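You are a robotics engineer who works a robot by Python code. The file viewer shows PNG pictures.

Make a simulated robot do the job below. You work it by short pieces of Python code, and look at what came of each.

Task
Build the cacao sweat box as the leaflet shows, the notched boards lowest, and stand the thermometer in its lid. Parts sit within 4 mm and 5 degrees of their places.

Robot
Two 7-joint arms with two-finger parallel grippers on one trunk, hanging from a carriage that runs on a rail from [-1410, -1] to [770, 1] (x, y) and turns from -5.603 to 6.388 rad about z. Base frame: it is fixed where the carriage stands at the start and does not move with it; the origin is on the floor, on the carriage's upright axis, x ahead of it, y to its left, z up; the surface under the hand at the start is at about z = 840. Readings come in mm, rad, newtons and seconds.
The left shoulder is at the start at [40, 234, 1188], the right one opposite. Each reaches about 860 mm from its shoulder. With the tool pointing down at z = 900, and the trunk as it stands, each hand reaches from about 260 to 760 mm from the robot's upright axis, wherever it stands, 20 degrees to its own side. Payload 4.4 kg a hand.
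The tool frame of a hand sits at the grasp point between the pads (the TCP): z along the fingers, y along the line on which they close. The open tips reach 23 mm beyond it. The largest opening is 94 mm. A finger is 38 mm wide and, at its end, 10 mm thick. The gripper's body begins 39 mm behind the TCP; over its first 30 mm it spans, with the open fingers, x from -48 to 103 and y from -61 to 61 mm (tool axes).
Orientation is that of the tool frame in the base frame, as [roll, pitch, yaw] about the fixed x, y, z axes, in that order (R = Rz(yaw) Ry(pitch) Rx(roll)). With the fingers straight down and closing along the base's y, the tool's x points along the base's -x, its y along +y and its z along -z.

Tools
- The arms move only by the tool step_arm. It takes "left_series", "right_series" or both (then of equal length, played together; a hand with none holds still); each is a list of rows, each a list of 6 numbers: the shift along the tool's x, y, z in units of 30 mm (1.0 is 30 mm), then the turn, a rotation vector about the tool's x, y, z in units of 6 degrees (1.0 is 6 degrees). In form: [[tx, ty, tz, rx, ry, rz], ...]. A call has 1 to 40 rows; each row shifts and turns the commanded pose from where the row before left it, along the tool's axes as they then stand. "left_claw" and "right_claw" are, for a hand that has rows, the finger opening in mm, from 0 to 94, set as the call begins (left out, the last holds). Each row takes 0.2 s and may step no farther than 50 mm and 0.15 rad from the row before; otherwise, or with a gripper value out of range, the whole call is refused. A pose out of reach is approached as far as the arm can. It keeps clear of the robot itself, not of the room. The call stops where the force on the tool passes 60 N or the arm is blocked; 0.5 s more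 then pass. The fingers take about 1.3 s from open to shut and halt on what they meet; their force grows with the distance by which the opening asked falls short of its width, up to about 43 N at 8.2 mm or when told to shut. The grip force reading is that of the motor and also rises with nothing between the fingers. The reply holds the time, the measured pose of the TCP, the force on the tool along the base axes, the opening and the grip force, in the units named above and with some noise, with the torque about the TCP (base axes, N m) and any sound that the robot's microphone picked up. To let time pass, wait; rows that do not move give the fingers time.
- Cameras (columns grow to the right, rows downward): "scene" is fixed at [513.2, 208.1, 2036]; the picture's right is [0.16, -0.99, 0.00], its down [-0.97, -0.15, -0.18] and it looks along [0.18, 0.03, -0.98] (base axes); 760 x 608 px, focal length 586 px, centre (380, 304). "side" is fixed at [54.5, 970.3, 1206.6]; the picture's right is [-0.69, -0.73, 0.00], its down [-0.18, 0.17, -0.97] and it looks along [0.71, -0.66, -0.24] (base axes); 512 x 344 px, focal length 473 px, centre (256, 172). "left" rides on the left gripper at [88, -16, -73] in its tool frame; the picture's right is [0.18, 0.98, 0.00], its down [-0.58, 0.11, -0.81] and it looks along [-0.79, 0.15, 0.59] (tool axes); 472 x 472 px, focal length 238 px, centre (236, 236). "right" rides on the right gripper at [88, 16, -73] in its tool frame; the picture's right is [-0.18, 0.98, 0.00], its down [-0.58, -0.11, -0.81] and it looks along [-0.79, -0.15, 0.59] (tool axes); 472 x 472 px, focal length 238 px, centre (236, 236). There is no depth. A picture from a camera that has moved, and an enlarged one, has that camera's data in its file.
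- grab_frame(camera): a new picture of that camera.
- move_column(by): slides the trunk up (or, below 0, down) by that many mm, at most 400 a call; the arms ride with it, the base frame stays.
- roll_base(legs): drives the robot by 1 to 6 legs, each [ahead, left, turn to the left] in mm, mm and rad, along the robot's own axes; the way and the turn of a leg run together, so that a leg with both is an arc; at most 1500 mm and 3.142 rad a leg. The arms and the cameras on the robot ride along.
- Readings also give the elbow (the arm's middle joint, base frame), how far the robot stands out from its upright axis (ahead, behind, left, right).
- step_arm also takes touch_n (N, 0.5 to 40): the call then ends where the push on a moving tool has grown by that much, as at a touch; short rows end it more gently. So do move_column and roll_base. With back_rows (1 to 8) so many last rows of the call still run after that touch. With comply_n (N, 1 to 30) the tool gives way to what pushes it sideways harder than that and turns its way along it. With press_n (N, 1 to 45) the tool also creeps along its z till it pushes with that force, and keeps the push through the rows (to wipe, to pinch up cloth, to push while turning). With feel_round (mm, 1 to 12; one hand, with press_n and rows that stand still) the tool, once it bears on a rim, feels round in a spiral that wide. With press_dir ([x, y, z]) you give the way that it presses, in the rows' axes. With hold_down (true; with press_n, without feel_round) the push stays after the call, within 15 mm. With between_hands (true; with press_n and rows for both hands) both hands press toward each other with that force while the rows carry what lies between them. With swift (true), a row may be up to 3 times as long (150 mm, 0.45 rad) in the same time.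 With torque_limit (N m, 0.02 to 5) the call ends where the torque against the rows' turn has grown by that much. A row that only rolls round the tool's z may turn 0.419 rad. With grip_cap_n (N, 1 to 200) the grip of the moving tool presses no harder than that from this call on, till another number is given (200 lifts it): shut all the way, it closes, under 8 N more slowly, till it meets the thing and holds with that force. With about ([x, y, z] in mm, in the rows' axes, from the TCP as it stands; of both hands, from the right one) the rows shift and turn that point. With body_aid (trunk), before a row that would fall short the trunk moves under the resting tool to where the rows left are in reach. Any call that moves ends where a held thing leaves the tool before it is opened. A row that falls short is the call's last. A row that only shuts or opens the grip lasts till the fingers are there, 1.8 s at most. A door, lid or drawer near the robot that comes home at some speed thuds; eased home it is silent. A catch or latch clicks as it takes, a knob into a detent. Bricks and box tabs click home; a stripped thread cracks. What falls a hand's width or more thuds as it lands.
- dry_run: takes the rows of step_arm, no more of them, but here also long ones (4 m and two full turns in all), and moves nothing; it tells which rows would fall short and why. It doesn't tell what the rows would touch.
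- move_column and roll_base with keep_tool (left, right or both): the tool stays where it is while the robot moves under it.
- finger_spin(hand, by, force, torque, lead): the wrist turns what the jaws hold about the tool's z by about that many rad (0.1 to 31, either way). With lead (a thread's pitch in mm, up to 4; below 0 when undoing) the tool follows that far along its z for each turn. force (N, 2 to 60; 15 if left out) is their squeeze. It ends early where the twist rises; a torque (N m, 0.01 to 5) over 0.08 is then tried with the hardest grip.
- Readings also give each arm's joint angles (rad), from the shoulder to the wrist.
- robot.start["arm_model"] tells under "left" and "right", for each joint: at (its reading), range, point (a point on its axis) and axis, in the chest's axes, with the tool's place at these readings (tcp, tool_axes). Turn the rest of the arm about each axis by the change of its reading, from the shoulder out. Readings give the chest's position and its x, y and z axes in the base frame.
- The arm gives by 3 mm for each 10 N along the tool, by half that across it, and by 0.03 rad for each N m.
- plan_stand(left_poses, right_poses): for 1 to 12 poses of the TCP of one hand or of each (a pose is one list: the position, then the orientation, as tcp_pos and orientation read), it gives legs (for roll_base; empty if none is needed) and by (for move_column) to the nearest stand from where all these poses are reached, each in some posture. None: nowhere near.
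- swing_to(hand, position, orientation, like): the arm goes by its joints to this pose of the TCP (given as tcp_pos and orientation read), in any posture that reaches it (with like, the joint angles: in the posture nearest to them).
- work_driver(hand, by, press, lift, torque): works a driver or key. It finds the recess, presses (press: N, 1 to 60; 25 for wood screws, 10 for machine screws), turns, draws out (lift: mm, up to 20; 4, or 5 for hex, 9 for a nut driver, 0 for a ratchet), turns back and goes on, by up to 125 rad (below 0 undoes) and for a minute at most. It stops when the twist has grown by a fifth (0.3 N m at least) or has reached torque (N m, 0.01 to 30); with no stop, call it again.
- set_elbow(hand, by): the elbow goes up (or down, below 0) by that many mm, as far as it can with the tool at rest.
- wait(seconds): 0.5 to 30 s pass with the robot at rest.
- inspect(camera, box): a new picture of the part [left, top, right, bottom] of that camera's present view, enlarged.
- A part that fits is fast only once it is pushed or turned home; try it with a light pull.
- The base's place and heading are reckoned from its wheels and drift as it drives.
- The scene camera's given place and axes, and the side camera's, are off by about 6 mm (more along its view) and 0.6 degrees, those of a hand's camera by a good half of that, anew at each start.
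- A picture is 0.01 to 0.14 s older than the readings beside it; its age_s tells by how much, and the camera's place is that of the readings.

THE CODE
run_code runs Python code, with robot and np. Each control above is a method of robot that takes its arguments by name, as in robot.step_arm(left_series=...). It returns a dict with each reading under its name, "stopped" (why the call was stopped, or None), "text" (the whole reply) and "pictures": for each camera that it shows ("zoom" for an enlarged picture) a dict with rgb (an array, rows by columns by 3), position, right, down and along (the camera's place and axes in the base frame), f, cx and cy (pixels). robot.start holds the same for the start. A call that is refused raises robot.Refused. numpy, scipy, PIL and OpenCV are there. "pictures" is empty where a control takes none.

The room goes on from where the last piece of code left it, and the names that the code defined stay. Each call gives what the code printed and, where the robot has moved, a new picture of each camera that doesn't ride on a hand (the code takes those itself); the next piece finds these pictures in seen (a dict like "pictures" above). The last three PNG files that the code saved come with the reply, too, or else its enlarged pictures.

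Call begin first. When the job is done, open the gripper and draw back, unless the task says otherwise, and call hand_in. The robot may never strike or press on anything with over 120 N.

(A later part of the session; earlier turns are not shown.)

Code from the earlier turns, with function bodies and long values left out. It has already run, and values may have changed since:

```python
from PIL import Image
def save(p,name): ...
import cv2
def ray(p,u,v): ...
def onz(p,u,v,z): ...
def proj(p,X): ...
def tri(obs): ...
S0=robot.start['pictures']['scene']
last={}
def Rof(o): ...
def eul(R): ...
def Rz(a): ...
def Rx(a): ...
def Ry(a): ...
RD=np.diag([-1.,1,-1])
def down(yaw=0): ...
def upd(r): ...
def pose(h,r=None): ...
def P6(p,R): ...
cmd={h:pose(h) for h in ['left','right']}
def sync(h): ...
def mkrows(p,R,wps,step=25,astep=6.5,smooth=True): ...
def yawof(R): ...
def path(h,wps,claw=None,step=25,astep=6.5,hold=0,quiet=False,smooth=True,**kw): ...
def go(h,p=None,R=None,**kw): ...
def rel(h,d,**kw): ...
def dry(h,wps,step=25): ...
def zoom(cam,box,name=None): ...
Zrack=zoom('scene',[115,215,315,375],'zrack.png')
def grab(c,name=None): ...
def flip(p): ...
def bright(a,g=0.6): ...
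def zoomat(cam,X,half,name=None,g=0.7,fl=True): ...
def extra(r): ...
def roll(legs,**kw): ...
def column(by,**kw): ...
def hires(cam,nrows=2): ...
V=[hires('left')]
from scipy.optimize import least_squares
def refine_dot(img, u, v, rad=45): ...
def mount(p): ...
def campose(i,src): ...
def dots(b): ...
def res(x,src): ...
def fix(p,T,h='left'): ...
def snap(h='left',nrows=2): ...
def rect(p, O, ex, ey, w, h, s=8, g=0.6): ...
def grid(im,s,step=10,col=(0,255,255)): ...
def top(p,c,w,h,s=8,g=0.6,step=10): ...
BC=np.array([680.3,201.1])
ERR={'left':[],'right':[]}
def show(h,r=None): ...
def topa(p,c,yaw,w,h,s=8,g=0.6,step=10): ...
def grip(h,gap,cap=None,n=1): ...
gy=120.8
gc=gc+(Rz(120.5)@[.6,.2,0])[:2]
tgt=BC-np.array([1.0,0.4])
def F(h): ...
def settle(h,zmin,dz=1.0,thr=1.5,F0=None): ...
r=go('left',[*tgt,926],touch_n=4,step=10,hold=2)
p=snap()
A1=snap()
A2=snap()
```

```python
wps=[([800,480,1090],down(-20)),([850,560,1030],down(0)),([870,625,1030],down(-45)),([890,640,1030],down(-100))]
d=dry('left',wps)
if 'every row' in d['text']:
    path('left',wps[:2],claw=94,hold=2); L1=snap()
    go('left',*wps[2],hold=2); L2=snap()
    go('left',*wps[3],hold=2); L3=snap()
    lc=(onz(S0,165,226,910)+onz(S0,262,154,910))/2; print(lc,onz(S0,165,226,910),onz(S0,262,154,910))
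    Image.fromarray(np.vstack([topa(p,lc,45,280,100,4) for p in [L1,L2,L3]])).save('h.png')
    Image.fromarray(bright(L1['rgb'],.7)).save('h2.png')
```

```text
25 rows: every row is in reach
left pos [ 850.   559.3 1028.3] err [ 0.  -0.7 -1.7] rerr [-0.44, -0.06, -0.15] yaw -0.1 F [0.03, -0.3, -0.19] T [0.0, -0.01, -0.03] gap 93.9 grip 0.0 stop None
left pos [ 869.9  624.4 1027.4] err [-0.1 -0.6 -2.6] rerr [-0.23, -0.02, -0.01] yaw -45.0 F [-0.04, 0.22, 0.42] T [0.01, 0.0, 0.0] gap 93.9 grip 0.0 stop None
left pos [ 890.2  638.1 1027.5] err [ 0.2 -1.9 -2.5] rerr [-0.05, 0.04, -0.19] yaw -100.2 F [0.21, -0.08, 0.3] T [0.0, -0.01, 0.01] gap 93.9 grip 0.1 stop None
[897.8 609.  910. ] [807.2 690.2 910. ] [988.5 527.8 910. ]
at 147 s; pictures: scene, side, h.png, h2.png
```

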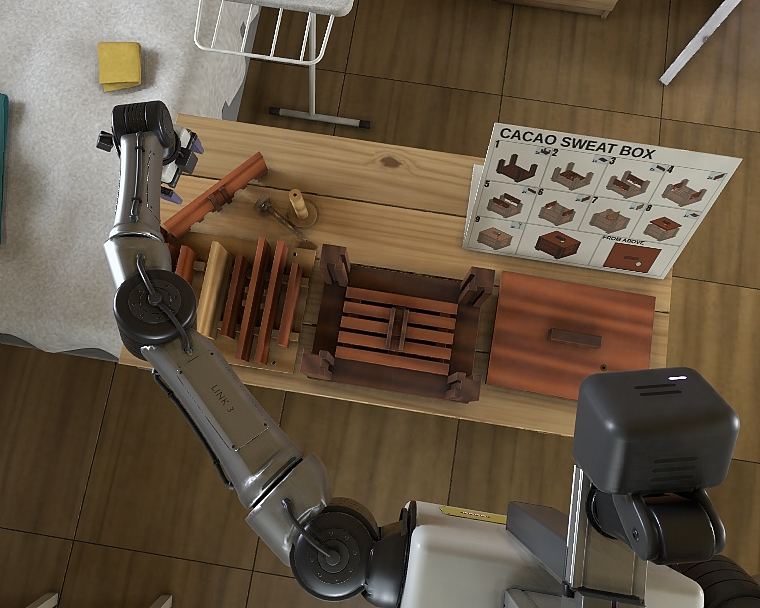

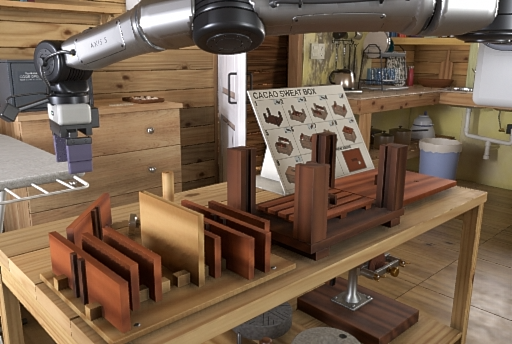

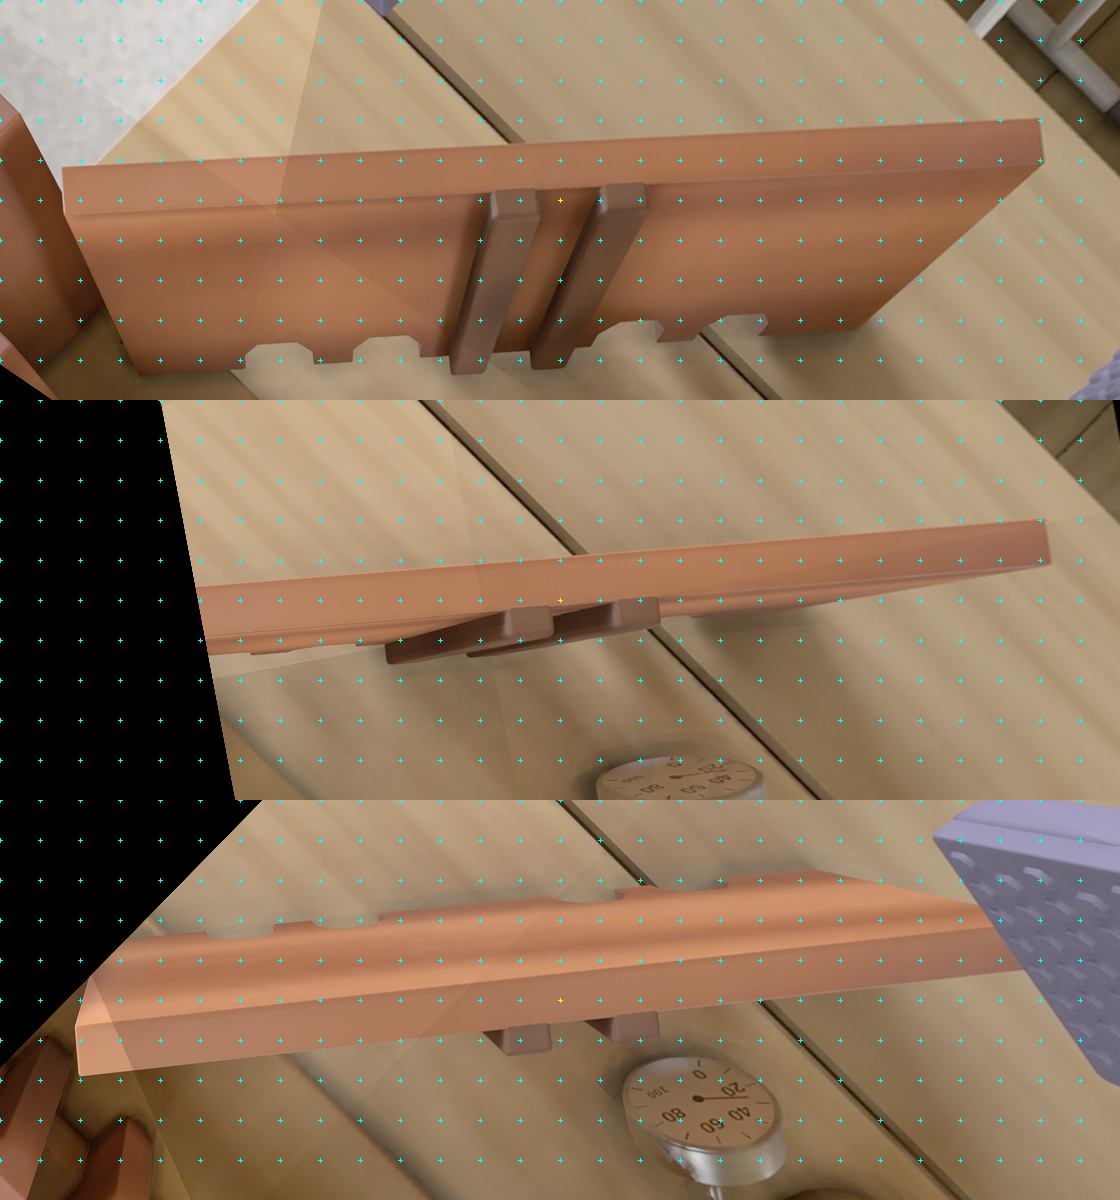

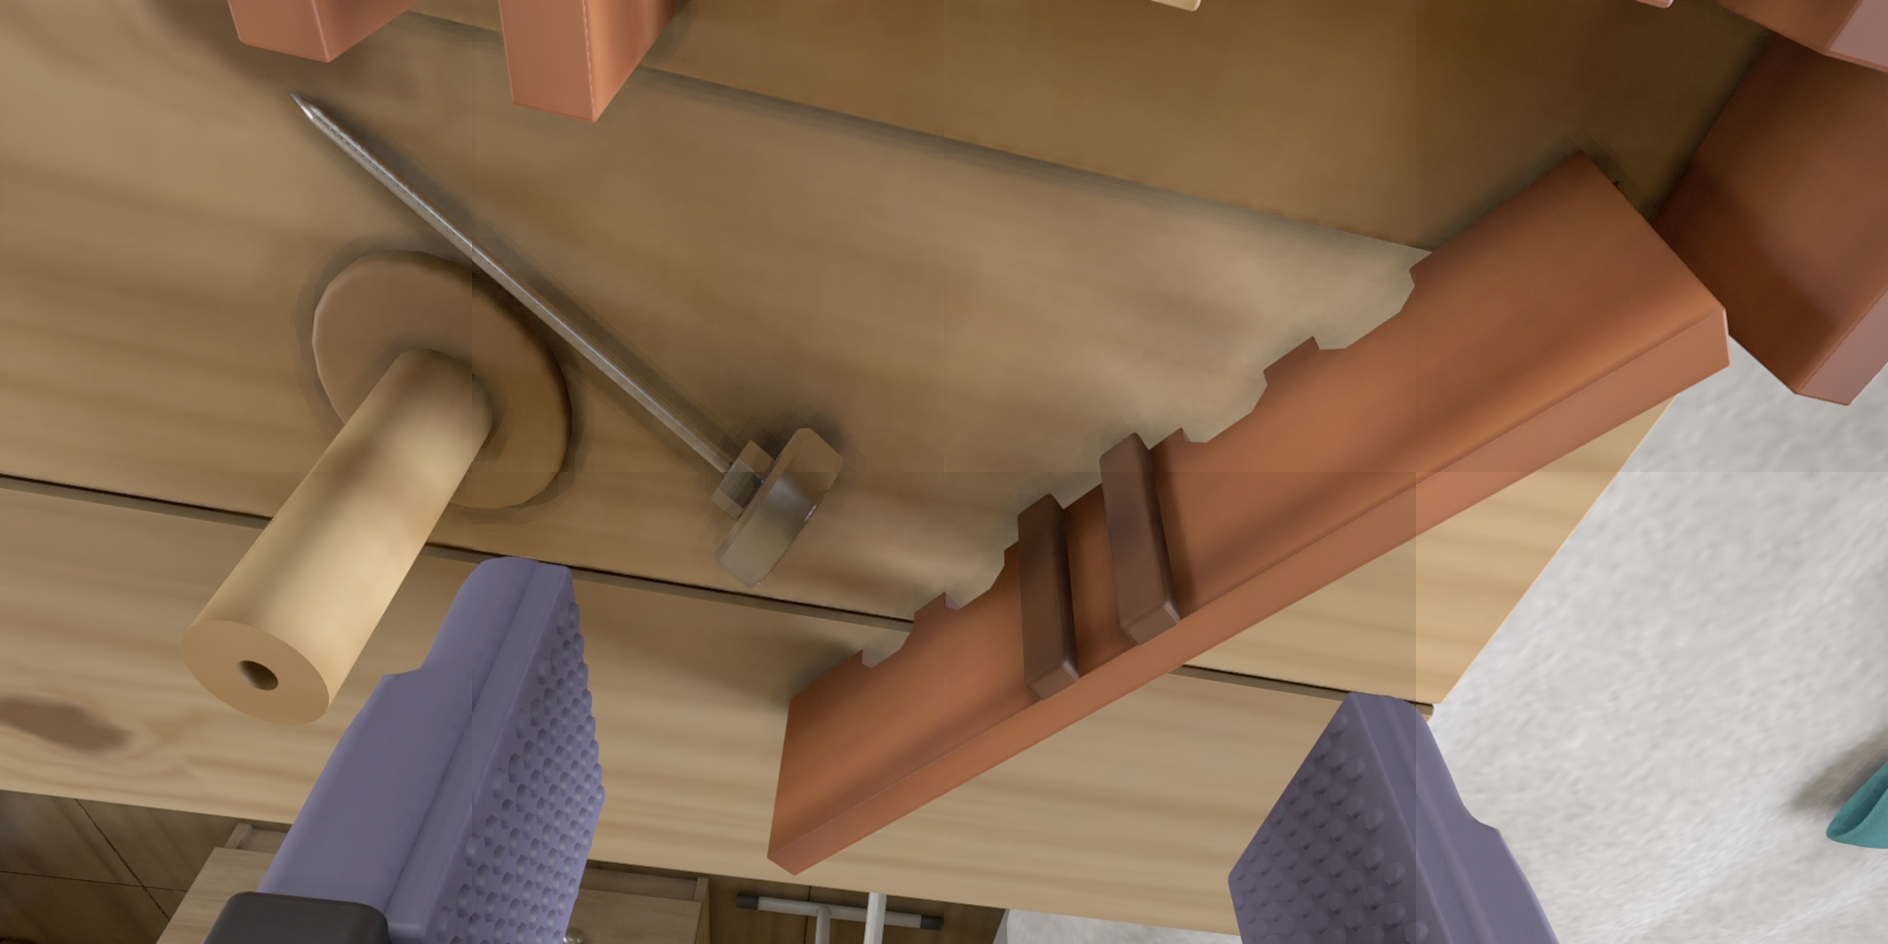

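```python
def rp(p,c,yaw,w,h,s,px,py):
    R=Rz(yaw); X=np.array(c,float)-R[:,1]*(px/s-w/2)+R[:,0]*(h/2-py/s); u,v=proj(p,X); return (p,u,v)
a=lambda p,x,y: rp(p,lc,45,280,100,4,x,y)
FL=tri([a(L1,62,168),a(L3,76,226)]);NL=tri([a(L1,65,213),a(L3,80,276)]);FR=tri([a(L1,1039,119),a(L2,1044,120)]);NR=tri([a(L1,1044,163),a(L2,1051,164)])
print(FL,NL,FR,NR)
def boxedges(lo,hi,which='all'):
    # list of (A,B,[normals of the two faces])
    E=[];lo=np.array(lo,float);hi=np.array(hi,float);I=np.eye(3)
    for ax in range(3):
        o=[i for i in range(3) if i!=ax]
        for s0 in(0,1):
            for s1 in(0,1):
                A=lo.copy();A[o[0]]=(lo,hi)[s0][o[0]];A[o[1]]=(lo,hi)[s1][o[1]];Bq=A.copy();Bq[ax]=hi[ax]
                if which=='top' and not(A[2]==hi[2] and Bq[2]==hi[2]): continue
                if which=='nobottom' and A[2]==lo[2] and Bq[2]==lo[2]: continue
                E.append((A,Bq,[I[o[0]]*(2*s0-1),I[o[1]]*(2*s1-1)]))
    return E
def prep(p):
    if 'lab' not in p:
        a=np.asarray(p['rgb']).astype(np.float32)
        p['lab']=np.sqrt(cv2.GaussianBlur(a,(0,0),0.9))*16
        m=(a[...,2]>a[...,0]*1.03)&(a[...,2]>a[...,1]*1.08)
        if p.get('cam') in('left','right'):
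            m=cv2.dilate(cv2.morphologyEx(m.astype(np.uint8),cv2.MORPH_OPEN,np.ones((9,9))),np.ones((15,15)))>0
        else: m[:]=False
        p['mask']=m
    return p
def TR(x): return Rz(x[3])@Ry(x[4])@Rx(x[5]),np.array(x[:3])
def efit(views,model,x0,free,ranges=(14,8,4,3),prior=None,n_mm=2.5,minc=2.0,silh=False,verbose=True,occl=None):
    x=np.array(x0,float); free=list(free)
    for rg in ranges:
        R,t=TR(x); E=model(x); M=[]
        for vi,p in enumerate(views):
            prep(p); H,W=p['mask'].shape; cl=R.T@(np.array(p['position'])-t)
            for ei,(A,Bq,ns) in enumerate(E):
                d=cl-(A+Bq)/2; d/=np.linalg.norm(d); vis=[n@d for n in ns]
                if max(vis)<0.05: continue
                if silh and min(vis)>0: continue
                n=max(2,int(np.linalg.norm(Bq-A)/n_mm)); L=np.linalg.norm(Bq-A); m_=min(.25,2/L)
                s=np.linspace(m_,1-m_,n); Xl=A+s[:,None]*(Bq-A); X=Xl@R.T+t
                ok=(X-p['position'])@np.array(p['along'])>15
                if occl is not None: ok&=~occl(np.array(p['position']),X)
                if ok.sum()<2: continue
                s=s[ok];X=X[ok]; uv=proj(p,X); tg=uv[-1]-uv[0]
                if np.linalg.norm(tg)<4: continue
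                tg/=np.linalg.norm(tg); nr=np.array([-tg[1],tg[0]])
                k=np.arange(-rg-1,rg+1.01,.5)
                prof=0
                for off in(-3,-1.5,0,1.5,3):
                    q=(uv[:,None,:]+k[None,:,None]*nr+off*tg-.5).astype(np.float32)
                    prof=prof+cv2.remap(p['lab'],q[...,0],q[...,1],cv2.INTER_LINEAR,borderMode=cv2.BORDER_REPLICATE)/5
                g=np.linalg.norm(prof[:,4:]-prof[:,:-4],axis=-1); kk=k[2:-2]
                q=uv[:,None,:]+kk[None,:,None]*nr
                if p.get('cam') in('left','right') and W>1000:
                    seam=(abs((q[...,0]+236)%472-236)<2.5)|(abs((q[...,1]+236)%472-236)<2.5); g=g*~seam
                gw=g*np.exp(-.5*(kk/(rg*1.2))**2)
                j=gw.argmax(1)
                for i in range(len(s)):
                    u,v=q[i,j[i]]
                    if not(4<u<W-4 and 4<v<H-4) or p['mask'][int(v),int(u)] or g[i,j[i]]<minc or j[i] in(0,len(kk)-1): continue
                    a_,b_,c_=g[i,j[i]-1:j[i]+2]; dd=np.clip((a_-c_)/(2*(a_-2*b_+c_)-1e-9),-1,1)*.5
                    M.append((vi,ei,s[i],u+dd*nr[0],v+dd*nr[1],nr[0],nr[1],min(1,g[i,j[i]]/12)))
        M=np.array(M); vi_=M[:,0].astype(int); ei_=M[:,1].astype(int)
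        def rs(y):
            xx=x.copy(); xx[free]=y; R,t=TR(xx); E=model(xx)
            A=np.array([e[0] for e in E])[ei_];Bq=np.array([e[1] for e in E])[ei_]
            X=(A+M[:,2:3]*(Bq-A))@R.T+t; out=np.zeros(len(M))
            for vi,p in enumerate(views):
                m=vi_==vi
                if m.any(): out[m]=((proj(p,X[m])-M[m,3:5])*M[m,5:7]).sum(1)
            out=out*M[:,7]
            if prior is not None: out=np.r_[out,[(xx[i]-mu)/sg for i,mu,sg in prior for _ in range(4)]]
            return out
        sol=least_squares(rs,x[free],loss='cauchy',f_scale=max(1.0,rg/5)); x[free]=sol.x
    if verbose: print('fit',np.round(x,2).tolist(),'n',len(M),'med px %.2f'%np.median(abs(sol.fun[:len(M)])),[ (int((vi_==i).sum()),round(float(np.median(abs(sol.fun[:len(M)][vi_==i]))),2)) if (vi_==i).any() else None for i in range(len(views))])
    return x
def overlay(p,model,x,col=(0,255,0),g=.7,im=None,pad=40,crop=True):
    im=np.ascontiguousarray(bright(p['rgb'],g)) if im is None else im
    R,t=TR(x); cl=R.T@(np.array(p['position'])-t); U=[]
    for A,Bq,ns in model(x):
        if max(n@(cl-A) for n in ns)<0: continue
        s=np.linspace(0,1,max(3,int(np.linalg.norm(Bq-A)/1.5))); X=(A+s[:,None]*(Bq-A))@R.T+t
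        X=X[(X-p['position'])@np.array(p['along'])>10]
        for u,v in proj(p,X):
            if 0<=u<im.shape[1] and 0<=v<im.shape[0]: cv2.circle(im,(int((u-.5)*8),int((v-.5)*8)),8,col,-1,cv2.LINE_AA,3); U.append((u,v))
    if crop and U:
        U=np.array(U); lo=np.maximum(U.min(0)-pad,0).astype(int); hi=(U.max(0)+pad).astype(int); im=im[lo[1]:hi[1],lo[0]:hi[0]]
    return im
def sheet(ims,name='h.png',maxw=1900,maxh=1900):
    rows=[];cur=[];w=0
    for im in ims:
        if cur and w+im.shape[1]>maxw: rows.append(cur);cur=[];w=0
        cur.append(im);w+=im.shape[1]
    rows.append(cur); W=max(sum(i.shape[1] for i in r) for r in rows); H=sum(max(i.shape[0] for i in r) for r in rows)
    out=np.zeros((H,W,3),np.uint8);y=0
    for r in rows:
        x=0
        for i in r: out[y:y+i.shape[0],x:x+i.shape[1]]=i; x+=i.shape[1]
        y+=max(i.shape[0] for i in r)
    k=min(1,maxh/H)
    if k<1: out=cv2.resize(out,None,fx=k,fy=k,interpolation=cv2.INTER_AREA)
    Image.fromarray(out).save(name)
# board: origin top centre, x along, y thickness; x[6:9]=L,T,H
def board(x): return boxedges([-x[6]/2,-x[7]/2,-x[8]],[x[6]/2,x[7]/2,0])
def boardnb(x): return boxedges([-x[6]/2,-x[7]/2,-x[8]],[x[6]/2,x[7]/2,0],'nobottom')
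def boardtop(x): return boxedges([-x[6]/2,-x[7]/2,-x[8]],[x[6]/2,x[7]/2,0],'top')
l_=(FL[0]+NL[0])/2; r_=(FR[0]+NR[0])/2; d_=r_-l_
x0=np.r_[(l_+r_)/2,np.degrees(np.arctan2(d_[1],d_[0])),-np.degrees(np.arcsin(d_[2]/np.linalg.norm(d_))),0,np.linalg.norm(d_),11.5,68]
print(x0)
xb=efit([L1,L2,L3],board,x0,range(9),ranges=(20,12,8,4,3))
sheet([overlay(p,board,xb) for p in [L1,L2,L3]])
```

```text
(array([812.5, 692.4, 922.1]), [0.29, 0.29]) (array([805.3, 683.7, 923.1]), [0.3, 0.3]) (array([995.9, 538.6, 911.2]), [0.3, 0.3]) (array([988.9, 530. , 911.5]), [0.45, 0.45])
[900.6 611.2 917.  -40.    2.7   0.  239.7  11.5  68. ]
fit [900.37, 611.44, 916.71, -39.94, 2.78, -2.03, 240.31, 11.65, 68.92] n 832 med px 0.32 [(320, 0.23), (228, 0.52), (284, 0.31)]
at 147 s; pictures: h.png
```

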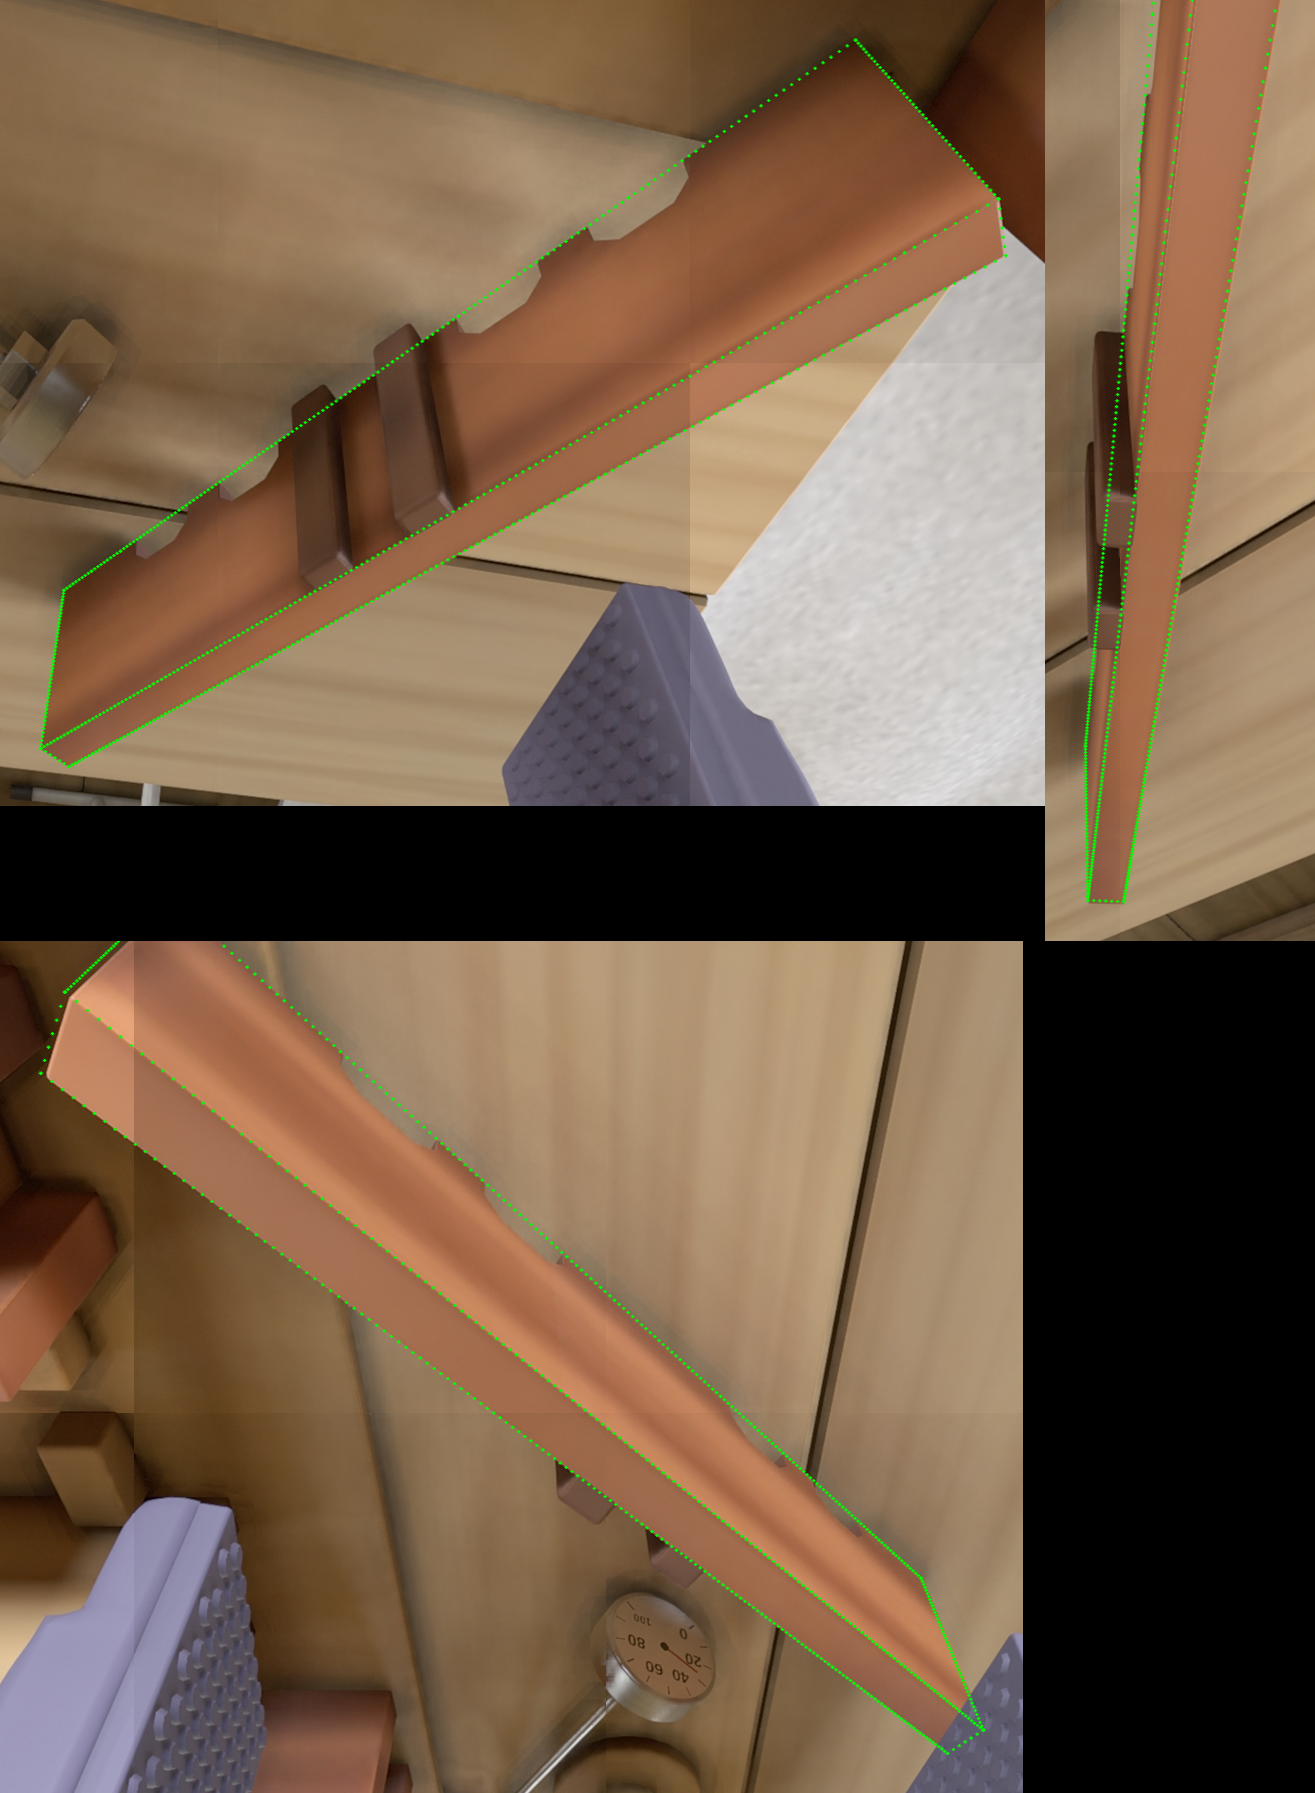

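```python
I3=np.eye(3)
# base model: origin at centre, post-top height. x[6:]=PX,PY,half,groove half width,groove depth,post height
def postpoly(x,sx,sy):
    PX,PY,h,g,dp=x[6:11]
    P=[(h,h),(-h,h),(-h,g),(-h+dp,g),(-h+dp,-g),(-h,-g),(-h,-h),(-g,-h),(-g,-h+dp),(g,-h+dp),(g,-h),(h,-h)]
    P=np.array([((PX+a)*sx,(PY+b)*sy) for a,b in P])
    return P if sx*sy>0 else P[::-1]
def basem(x):
    E=[];Hh=x[11]
    for sx in(1,-1):
        for sy in(1,-1):
            P=postpoly(x,sx,sy);n=len(P);N=[]
            for i in range(n):
                d=P[(i+1)%n]-P[i]; d=d/np.linalg.norm(d); N.append(np.array([d[1],-d[0],0]))
            for i in range(n):
                E.append((np.r_[P[i],0],np.r_[P[(i+1)%n],0],[I3[2],N[i]]))
                if N[i-1][0]*N[i][1]-N[i-1][1]*N[i][0]>0: E.append((np.r_[P[i],0],np.r_[P[i],-Hh],[N[i-1],N[i]]))
    return E
def baseboxes(x):
    PX,PY,h,g,dp,Hh=x[6:12];out=[]
    for sx in(1,-1):
        for sy in(1,-1):
            for (a0,a1,b0,b1) in [(-h+dp,h,-h+dp,h),(-h,-h+dp+1,g,h),(g,h,-h,-h+dp+1),(-h,-g,-h,-g)]:
                xs=sorted([(PX+a0)*sx,(PX+a1)*sx]);ys=sorted([(PY+b0)*sy,(PY+b1)*sy])
                out.append((np.array([xs[0],ys[0],-Hh]),np.array([xs[1],ys[1],0])))
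    return out
def mkoccl(items,eps=0.6):
    # items: list of (x pose, [(lo,hi)])
    def f(c,X):
        hit=np.zeros(len(X),bool)
        for x,boxes in items:
            R,t=TR(x); o=R.T@(c-t); D=(X-t)@R-o; D[abs(D)<1e-9]=1e-9
            for lo,hi in boxes:
                t0=(lo+eps-o)/D;t1=(hi-eps-o)/D
                a=np.minimum(t0,t1).max(1);b=np.maximum(t0,t1).min(1)
                hit|=(a<b)&(a<1)&(b>0)
        return hit
    return f
xB=np.array([680.3,201.1,1014,0,0,0,95,134.5,21.5,7.5,9,139.6])
xB=efit(V+[A1,A2],basem,xB,[0,1,2,3,4,5,6,7,8,9,10],ranges=(6,4,3),occl=mkoccl([(xB,baseboxes(xB))]))
sheet([overlay(p,basem,xB) for p in [V[1],V[3]]])
```

```text
fit [680.24, 200.98, 1014.54, 0.11, 0.03, 0.18, 94.7, 134.54, 21.38, 6.76, 8.86, 139.6] n 5712 med px 0.79 [(631, 1.03), (622, 0.82), (668, 0.68), (467, 1.22), (313, 1.11), (538, 0.61), (553, 1.09), (520, 0.56), (410, 0.47), (607, 1.1), (383, 0.41)]
at 147 s; pictures: h.png
```

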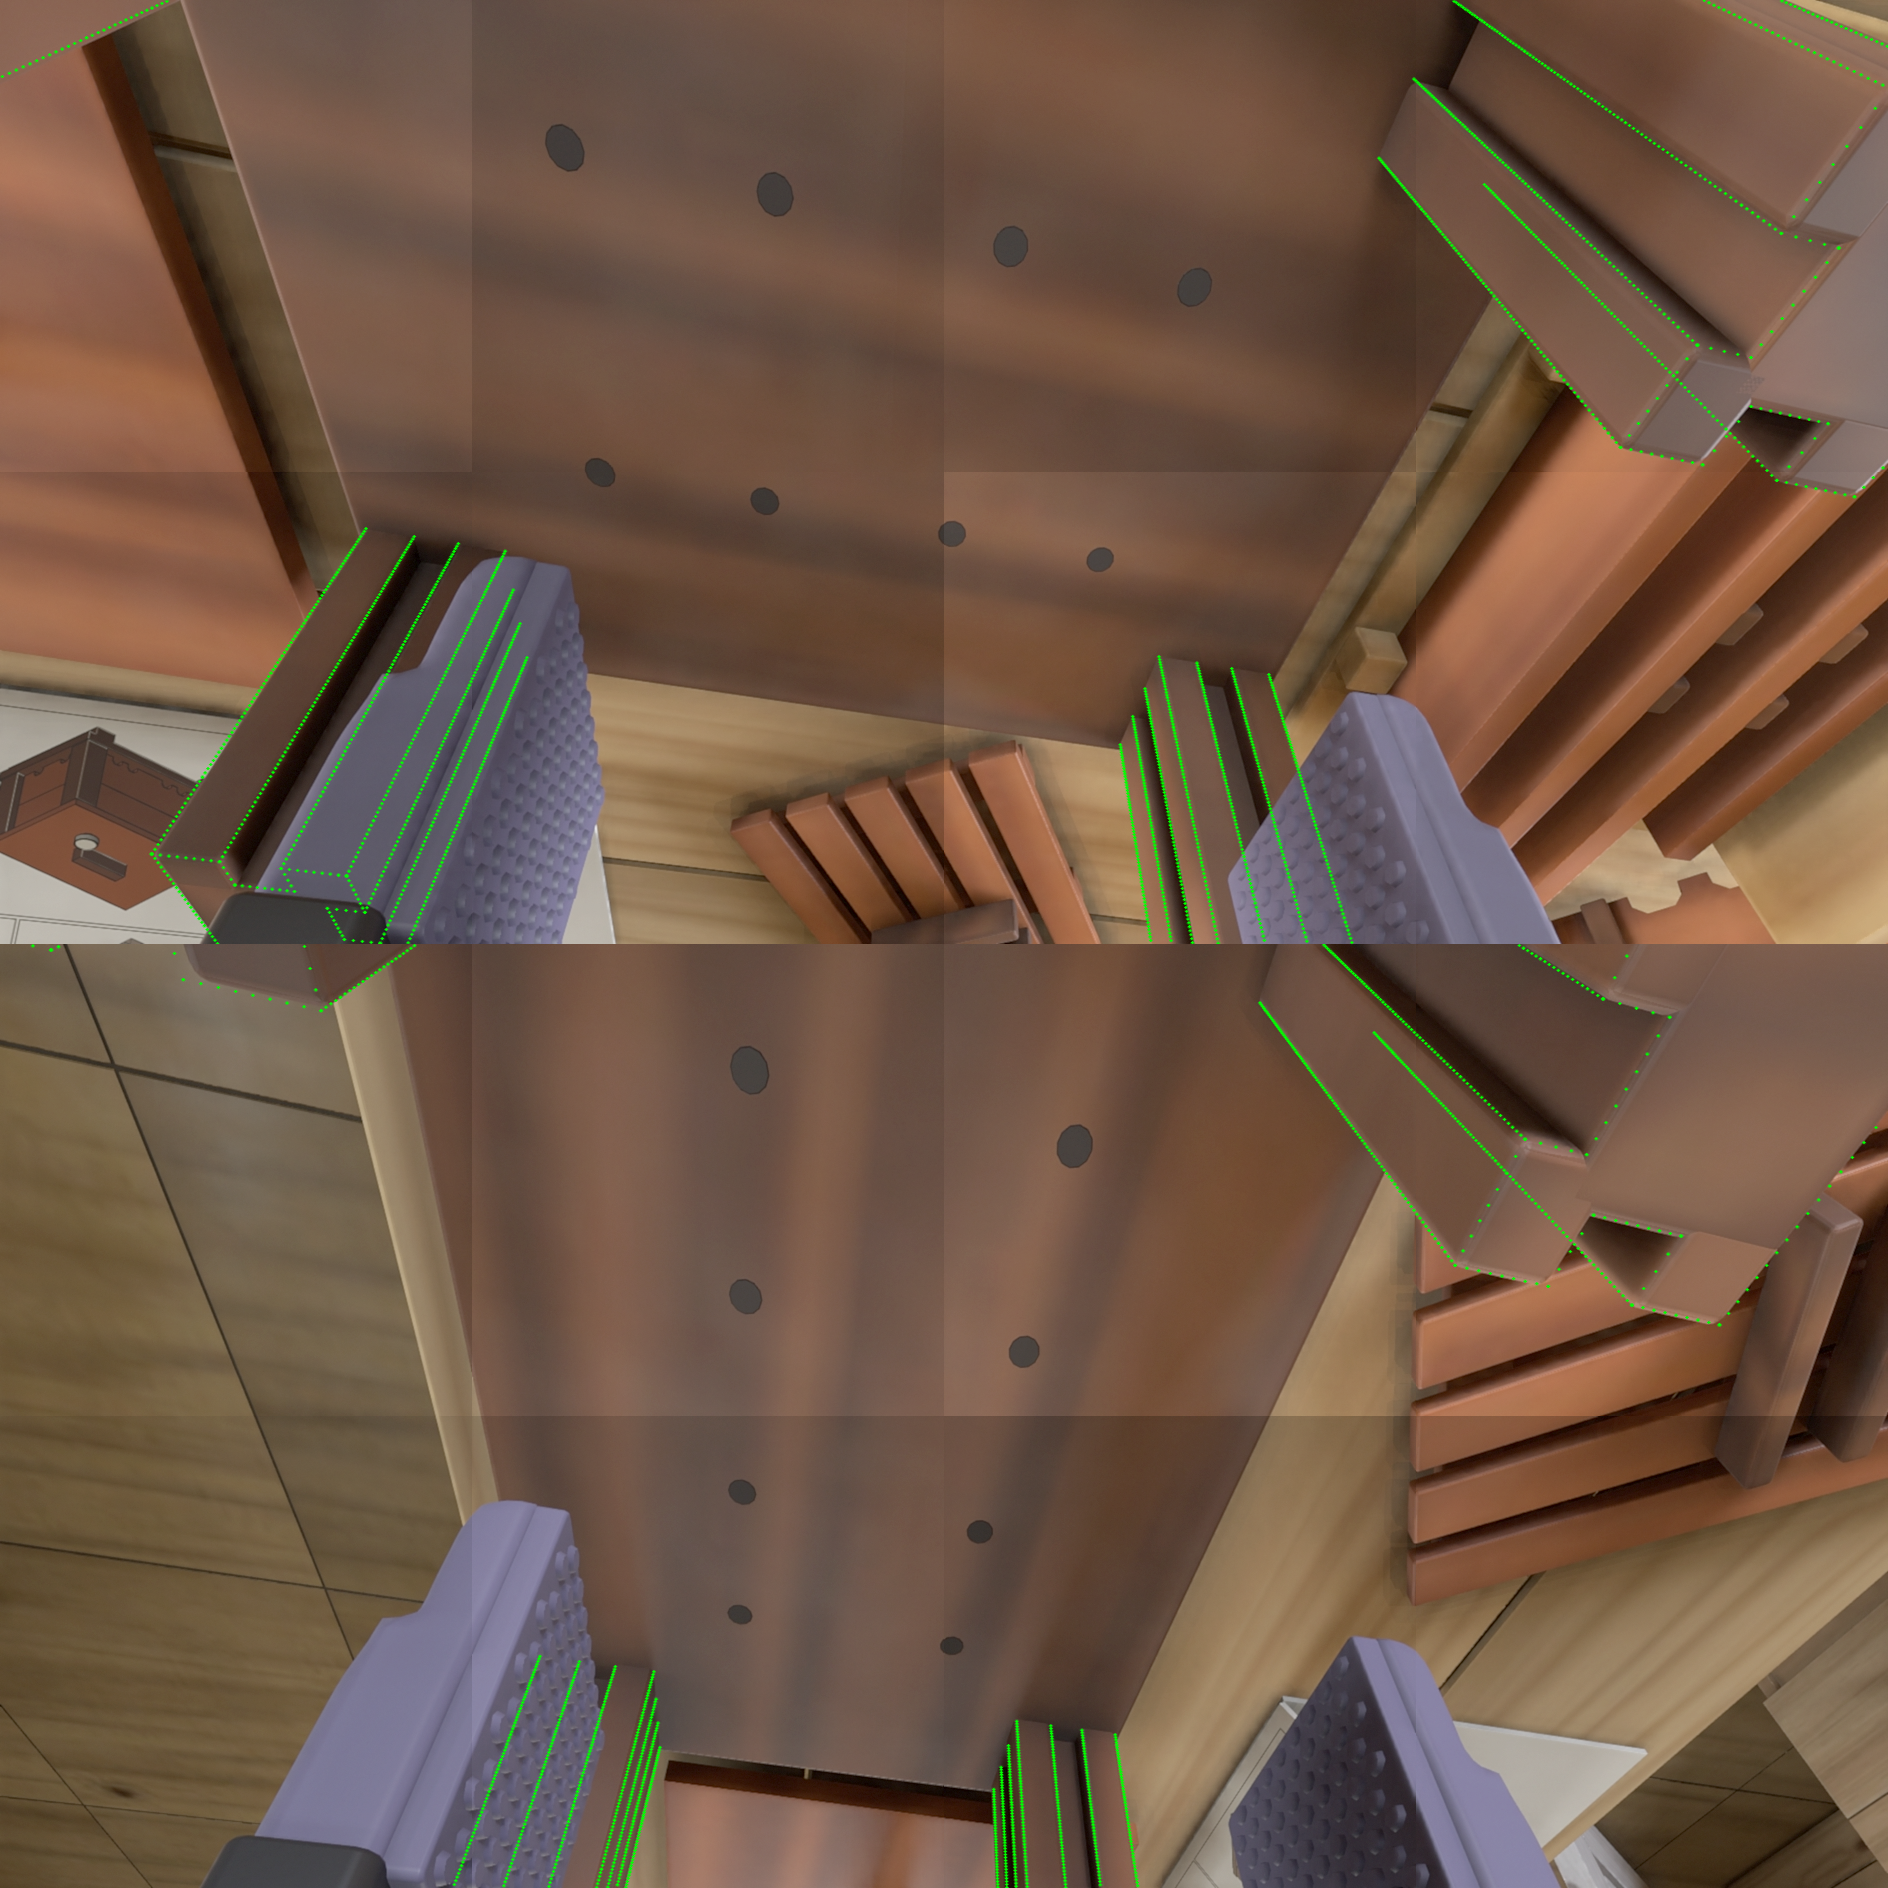

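```python
xB[9]=7.2; xB[6]=94.9
def toworld(model,x):
    R,t=TR(x); return [(R@A+t,R@Bq+t,[R@n for n in ns]) for A,Bq,ns in model(x)]
O_=np.array([680,300,950.])
Ew=[(A-O_,Bq-O_,ns) for A,Bq,ns in toworld(basem,xB)+toworld(boardnb,xb)]
wm=lambda x: Ew
CAL={}
def calz(p,cam):
    p['cam']=cam
    if cam in CAL:
        R,t=TR(CAL[cam])
        p['position']=R.T@(np.array(p['position'])-t)+O_
        for k in('right','down','along'): p[k]=R.T@np.array(p[k])
    return p
sv=[zoom('scene',b) for b in [[295,235,420,335],[395,250,520,350],[290,310,415,410],[390,320,515,420]]]
dv=[zoom('side',b) for b in [[215,135,330,212],[300,125,415,202],[215,185,330,262],[300,180,415,257],[50,180,165,257]]]
occ=mkoccl([(xB,baseboxes(xB))])
xs=efit(sv+[Zrack],wm,np.r_[O_,0,0,0],[0,1,2,3],ranges=(25,15,8),prior=[(2,950,3)])
xs=efit(sv+[Zrack],wm,xs,range(6),ranges=(8,5,3,3),prior=[(2,950,5),(4,0,.6),(5,0,.6)])
xd=efit(dv,wm,np.r_[O_,0,0,0],[0,1,2],ranges=(30,20,10),prior=[(0,680,5),(1,300,5)])
xd=efit(dv,wm,xd,range(6),ranges=(8,5,3,3),prior=[(0,680,5),(1,300,5),(3,0,.6),(4,0,.6),(5,0,.6)])
sheet([overlay(p,wm,xs,crop=False) for p in [sv[0],sv[3]]]+[overlay(p,wm,xd,crop=False) for p in dv])
```

```text
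fit [674.02, 298.4, 954.74, -0.15, 0.0, 0.0] n 1695 med px 1.09 [(452, 1.11), (457, 1.06), (341, 1.95), (339, 0.93), (106, 2.66)]
fit [674.0, 298.28, 953.79, -0.11, 0.08, -0.32] n 1602 med px 0.68 [(445, 0.91), (452, 0.6), (274, 0.43), (332, 0.68), (99, 0.52)]
fit [673.67, 303.83, 951.29, 0.0, 0.0, 0.0] n 2483 med px 1.91 [(745, 2.08), (859, 2.41), (314, 1.64), (308, 1.49), (257, 0.59)]
fit [674.95, 302.52, 950.27, -0.33, -0.3, -0.01] n 2333 med px 0.52 [(699, 0.48), (797, 0.58), (288, 0.5), (299, 0.48), (250, 0.49)]
at 147 s; pictures: h.png
```

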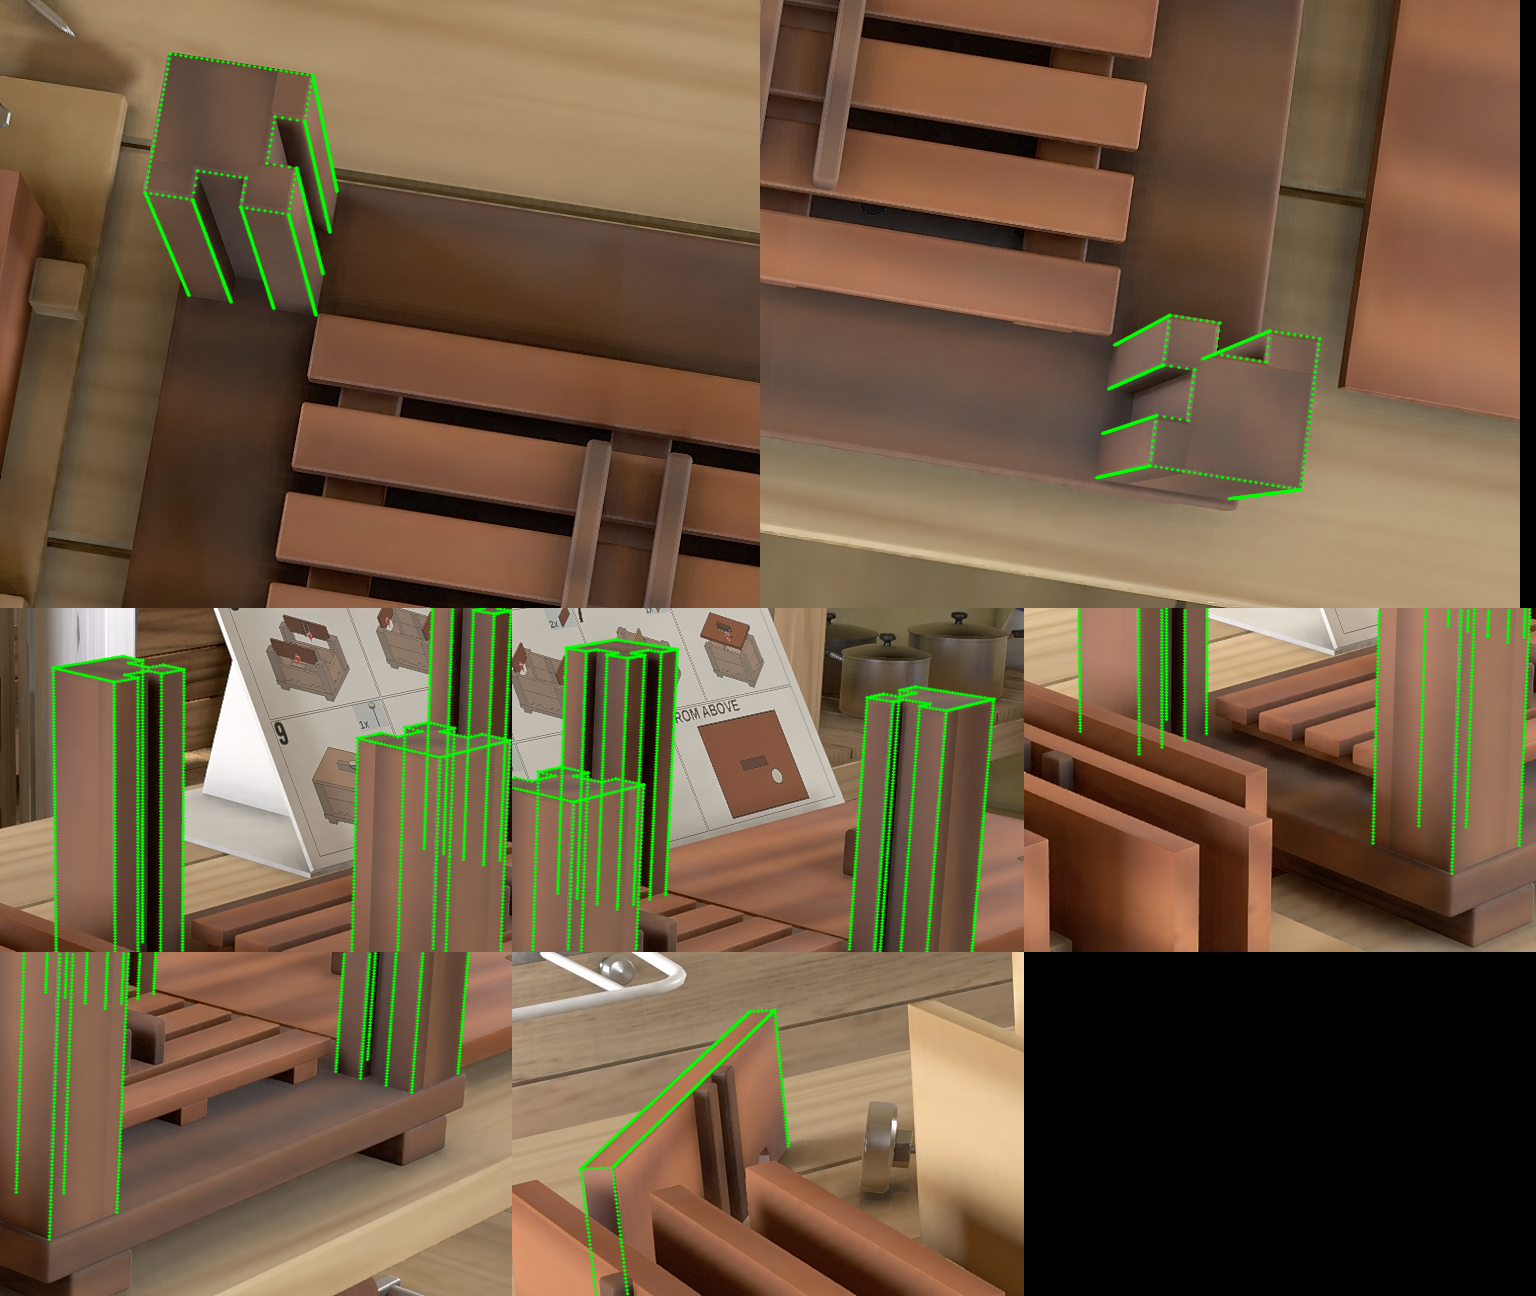

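```python
CAL['scene']=xs; CAL['side']=xd
def cz(cam,X,half):
    # calibrated zoom of a fixed camera round the world point X
    p=calz(dict(robot.start['pictures'][cam]),cam); u,v=proj(p,X); H,W=np.asarray(p['rgb']).shape[:2]; hv=half*H/W
    u=np.clip(u,half,W-half); v=np.clip(v,hv,H-hv)
    return calz(zoom(cam,[u-half,v-hv,u+half,v+hv]),cam)
def local(x,pl,Rl=RD):
    R,t=TR(x); return t+R@np.array(pl,float),R@Rl
BT=11.8; BH=69
wps=[local(xb,[0,-4,100]),local(xb,[0,-4,50])]
d=dry('left',wps+[local(xb,[0,-4,0])])
if 'every row' in d['text']:
    path('left',wps,claw=44,hold=2); L4=snap()
    s1=cz('side',xb[:3]-[0,0,30],50)
    xb2=efit([L4,s1],boardnb,xb,range(6),ranges=(10,6,4,3),prior=[(i,xb[i],2) for i in range(6)])
    print(xb2-xb)
    sheet([overlay(L4,board,xb,crop=False),overlay(s1,board,xb,crop=False)])
```

```text
12 rows: every row is in reach
left pos [901.1 606.4 964.2] err [ 0.3 -1.8 -2.6] rerr [-0.35, 0.04, 0.05] yaw -39.8 F [-0.03, -0.32, -0.18] T [0.01, 0.03, -0.02] gap 43.6 grip 0.0 stop None
fit [906.19, 608.54, 914.81, -39.95, 2.68, -1.85, 240.31, 11.65, 68.92] n 378 med px 0.28 [(137, 0.22), (241, 0.35)]
[ 5.8 -2.9 -1.9 -0.  -0.1  0.2  0.   0.   0. ]
at 151 s; pictures: scene, side, h.png
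```

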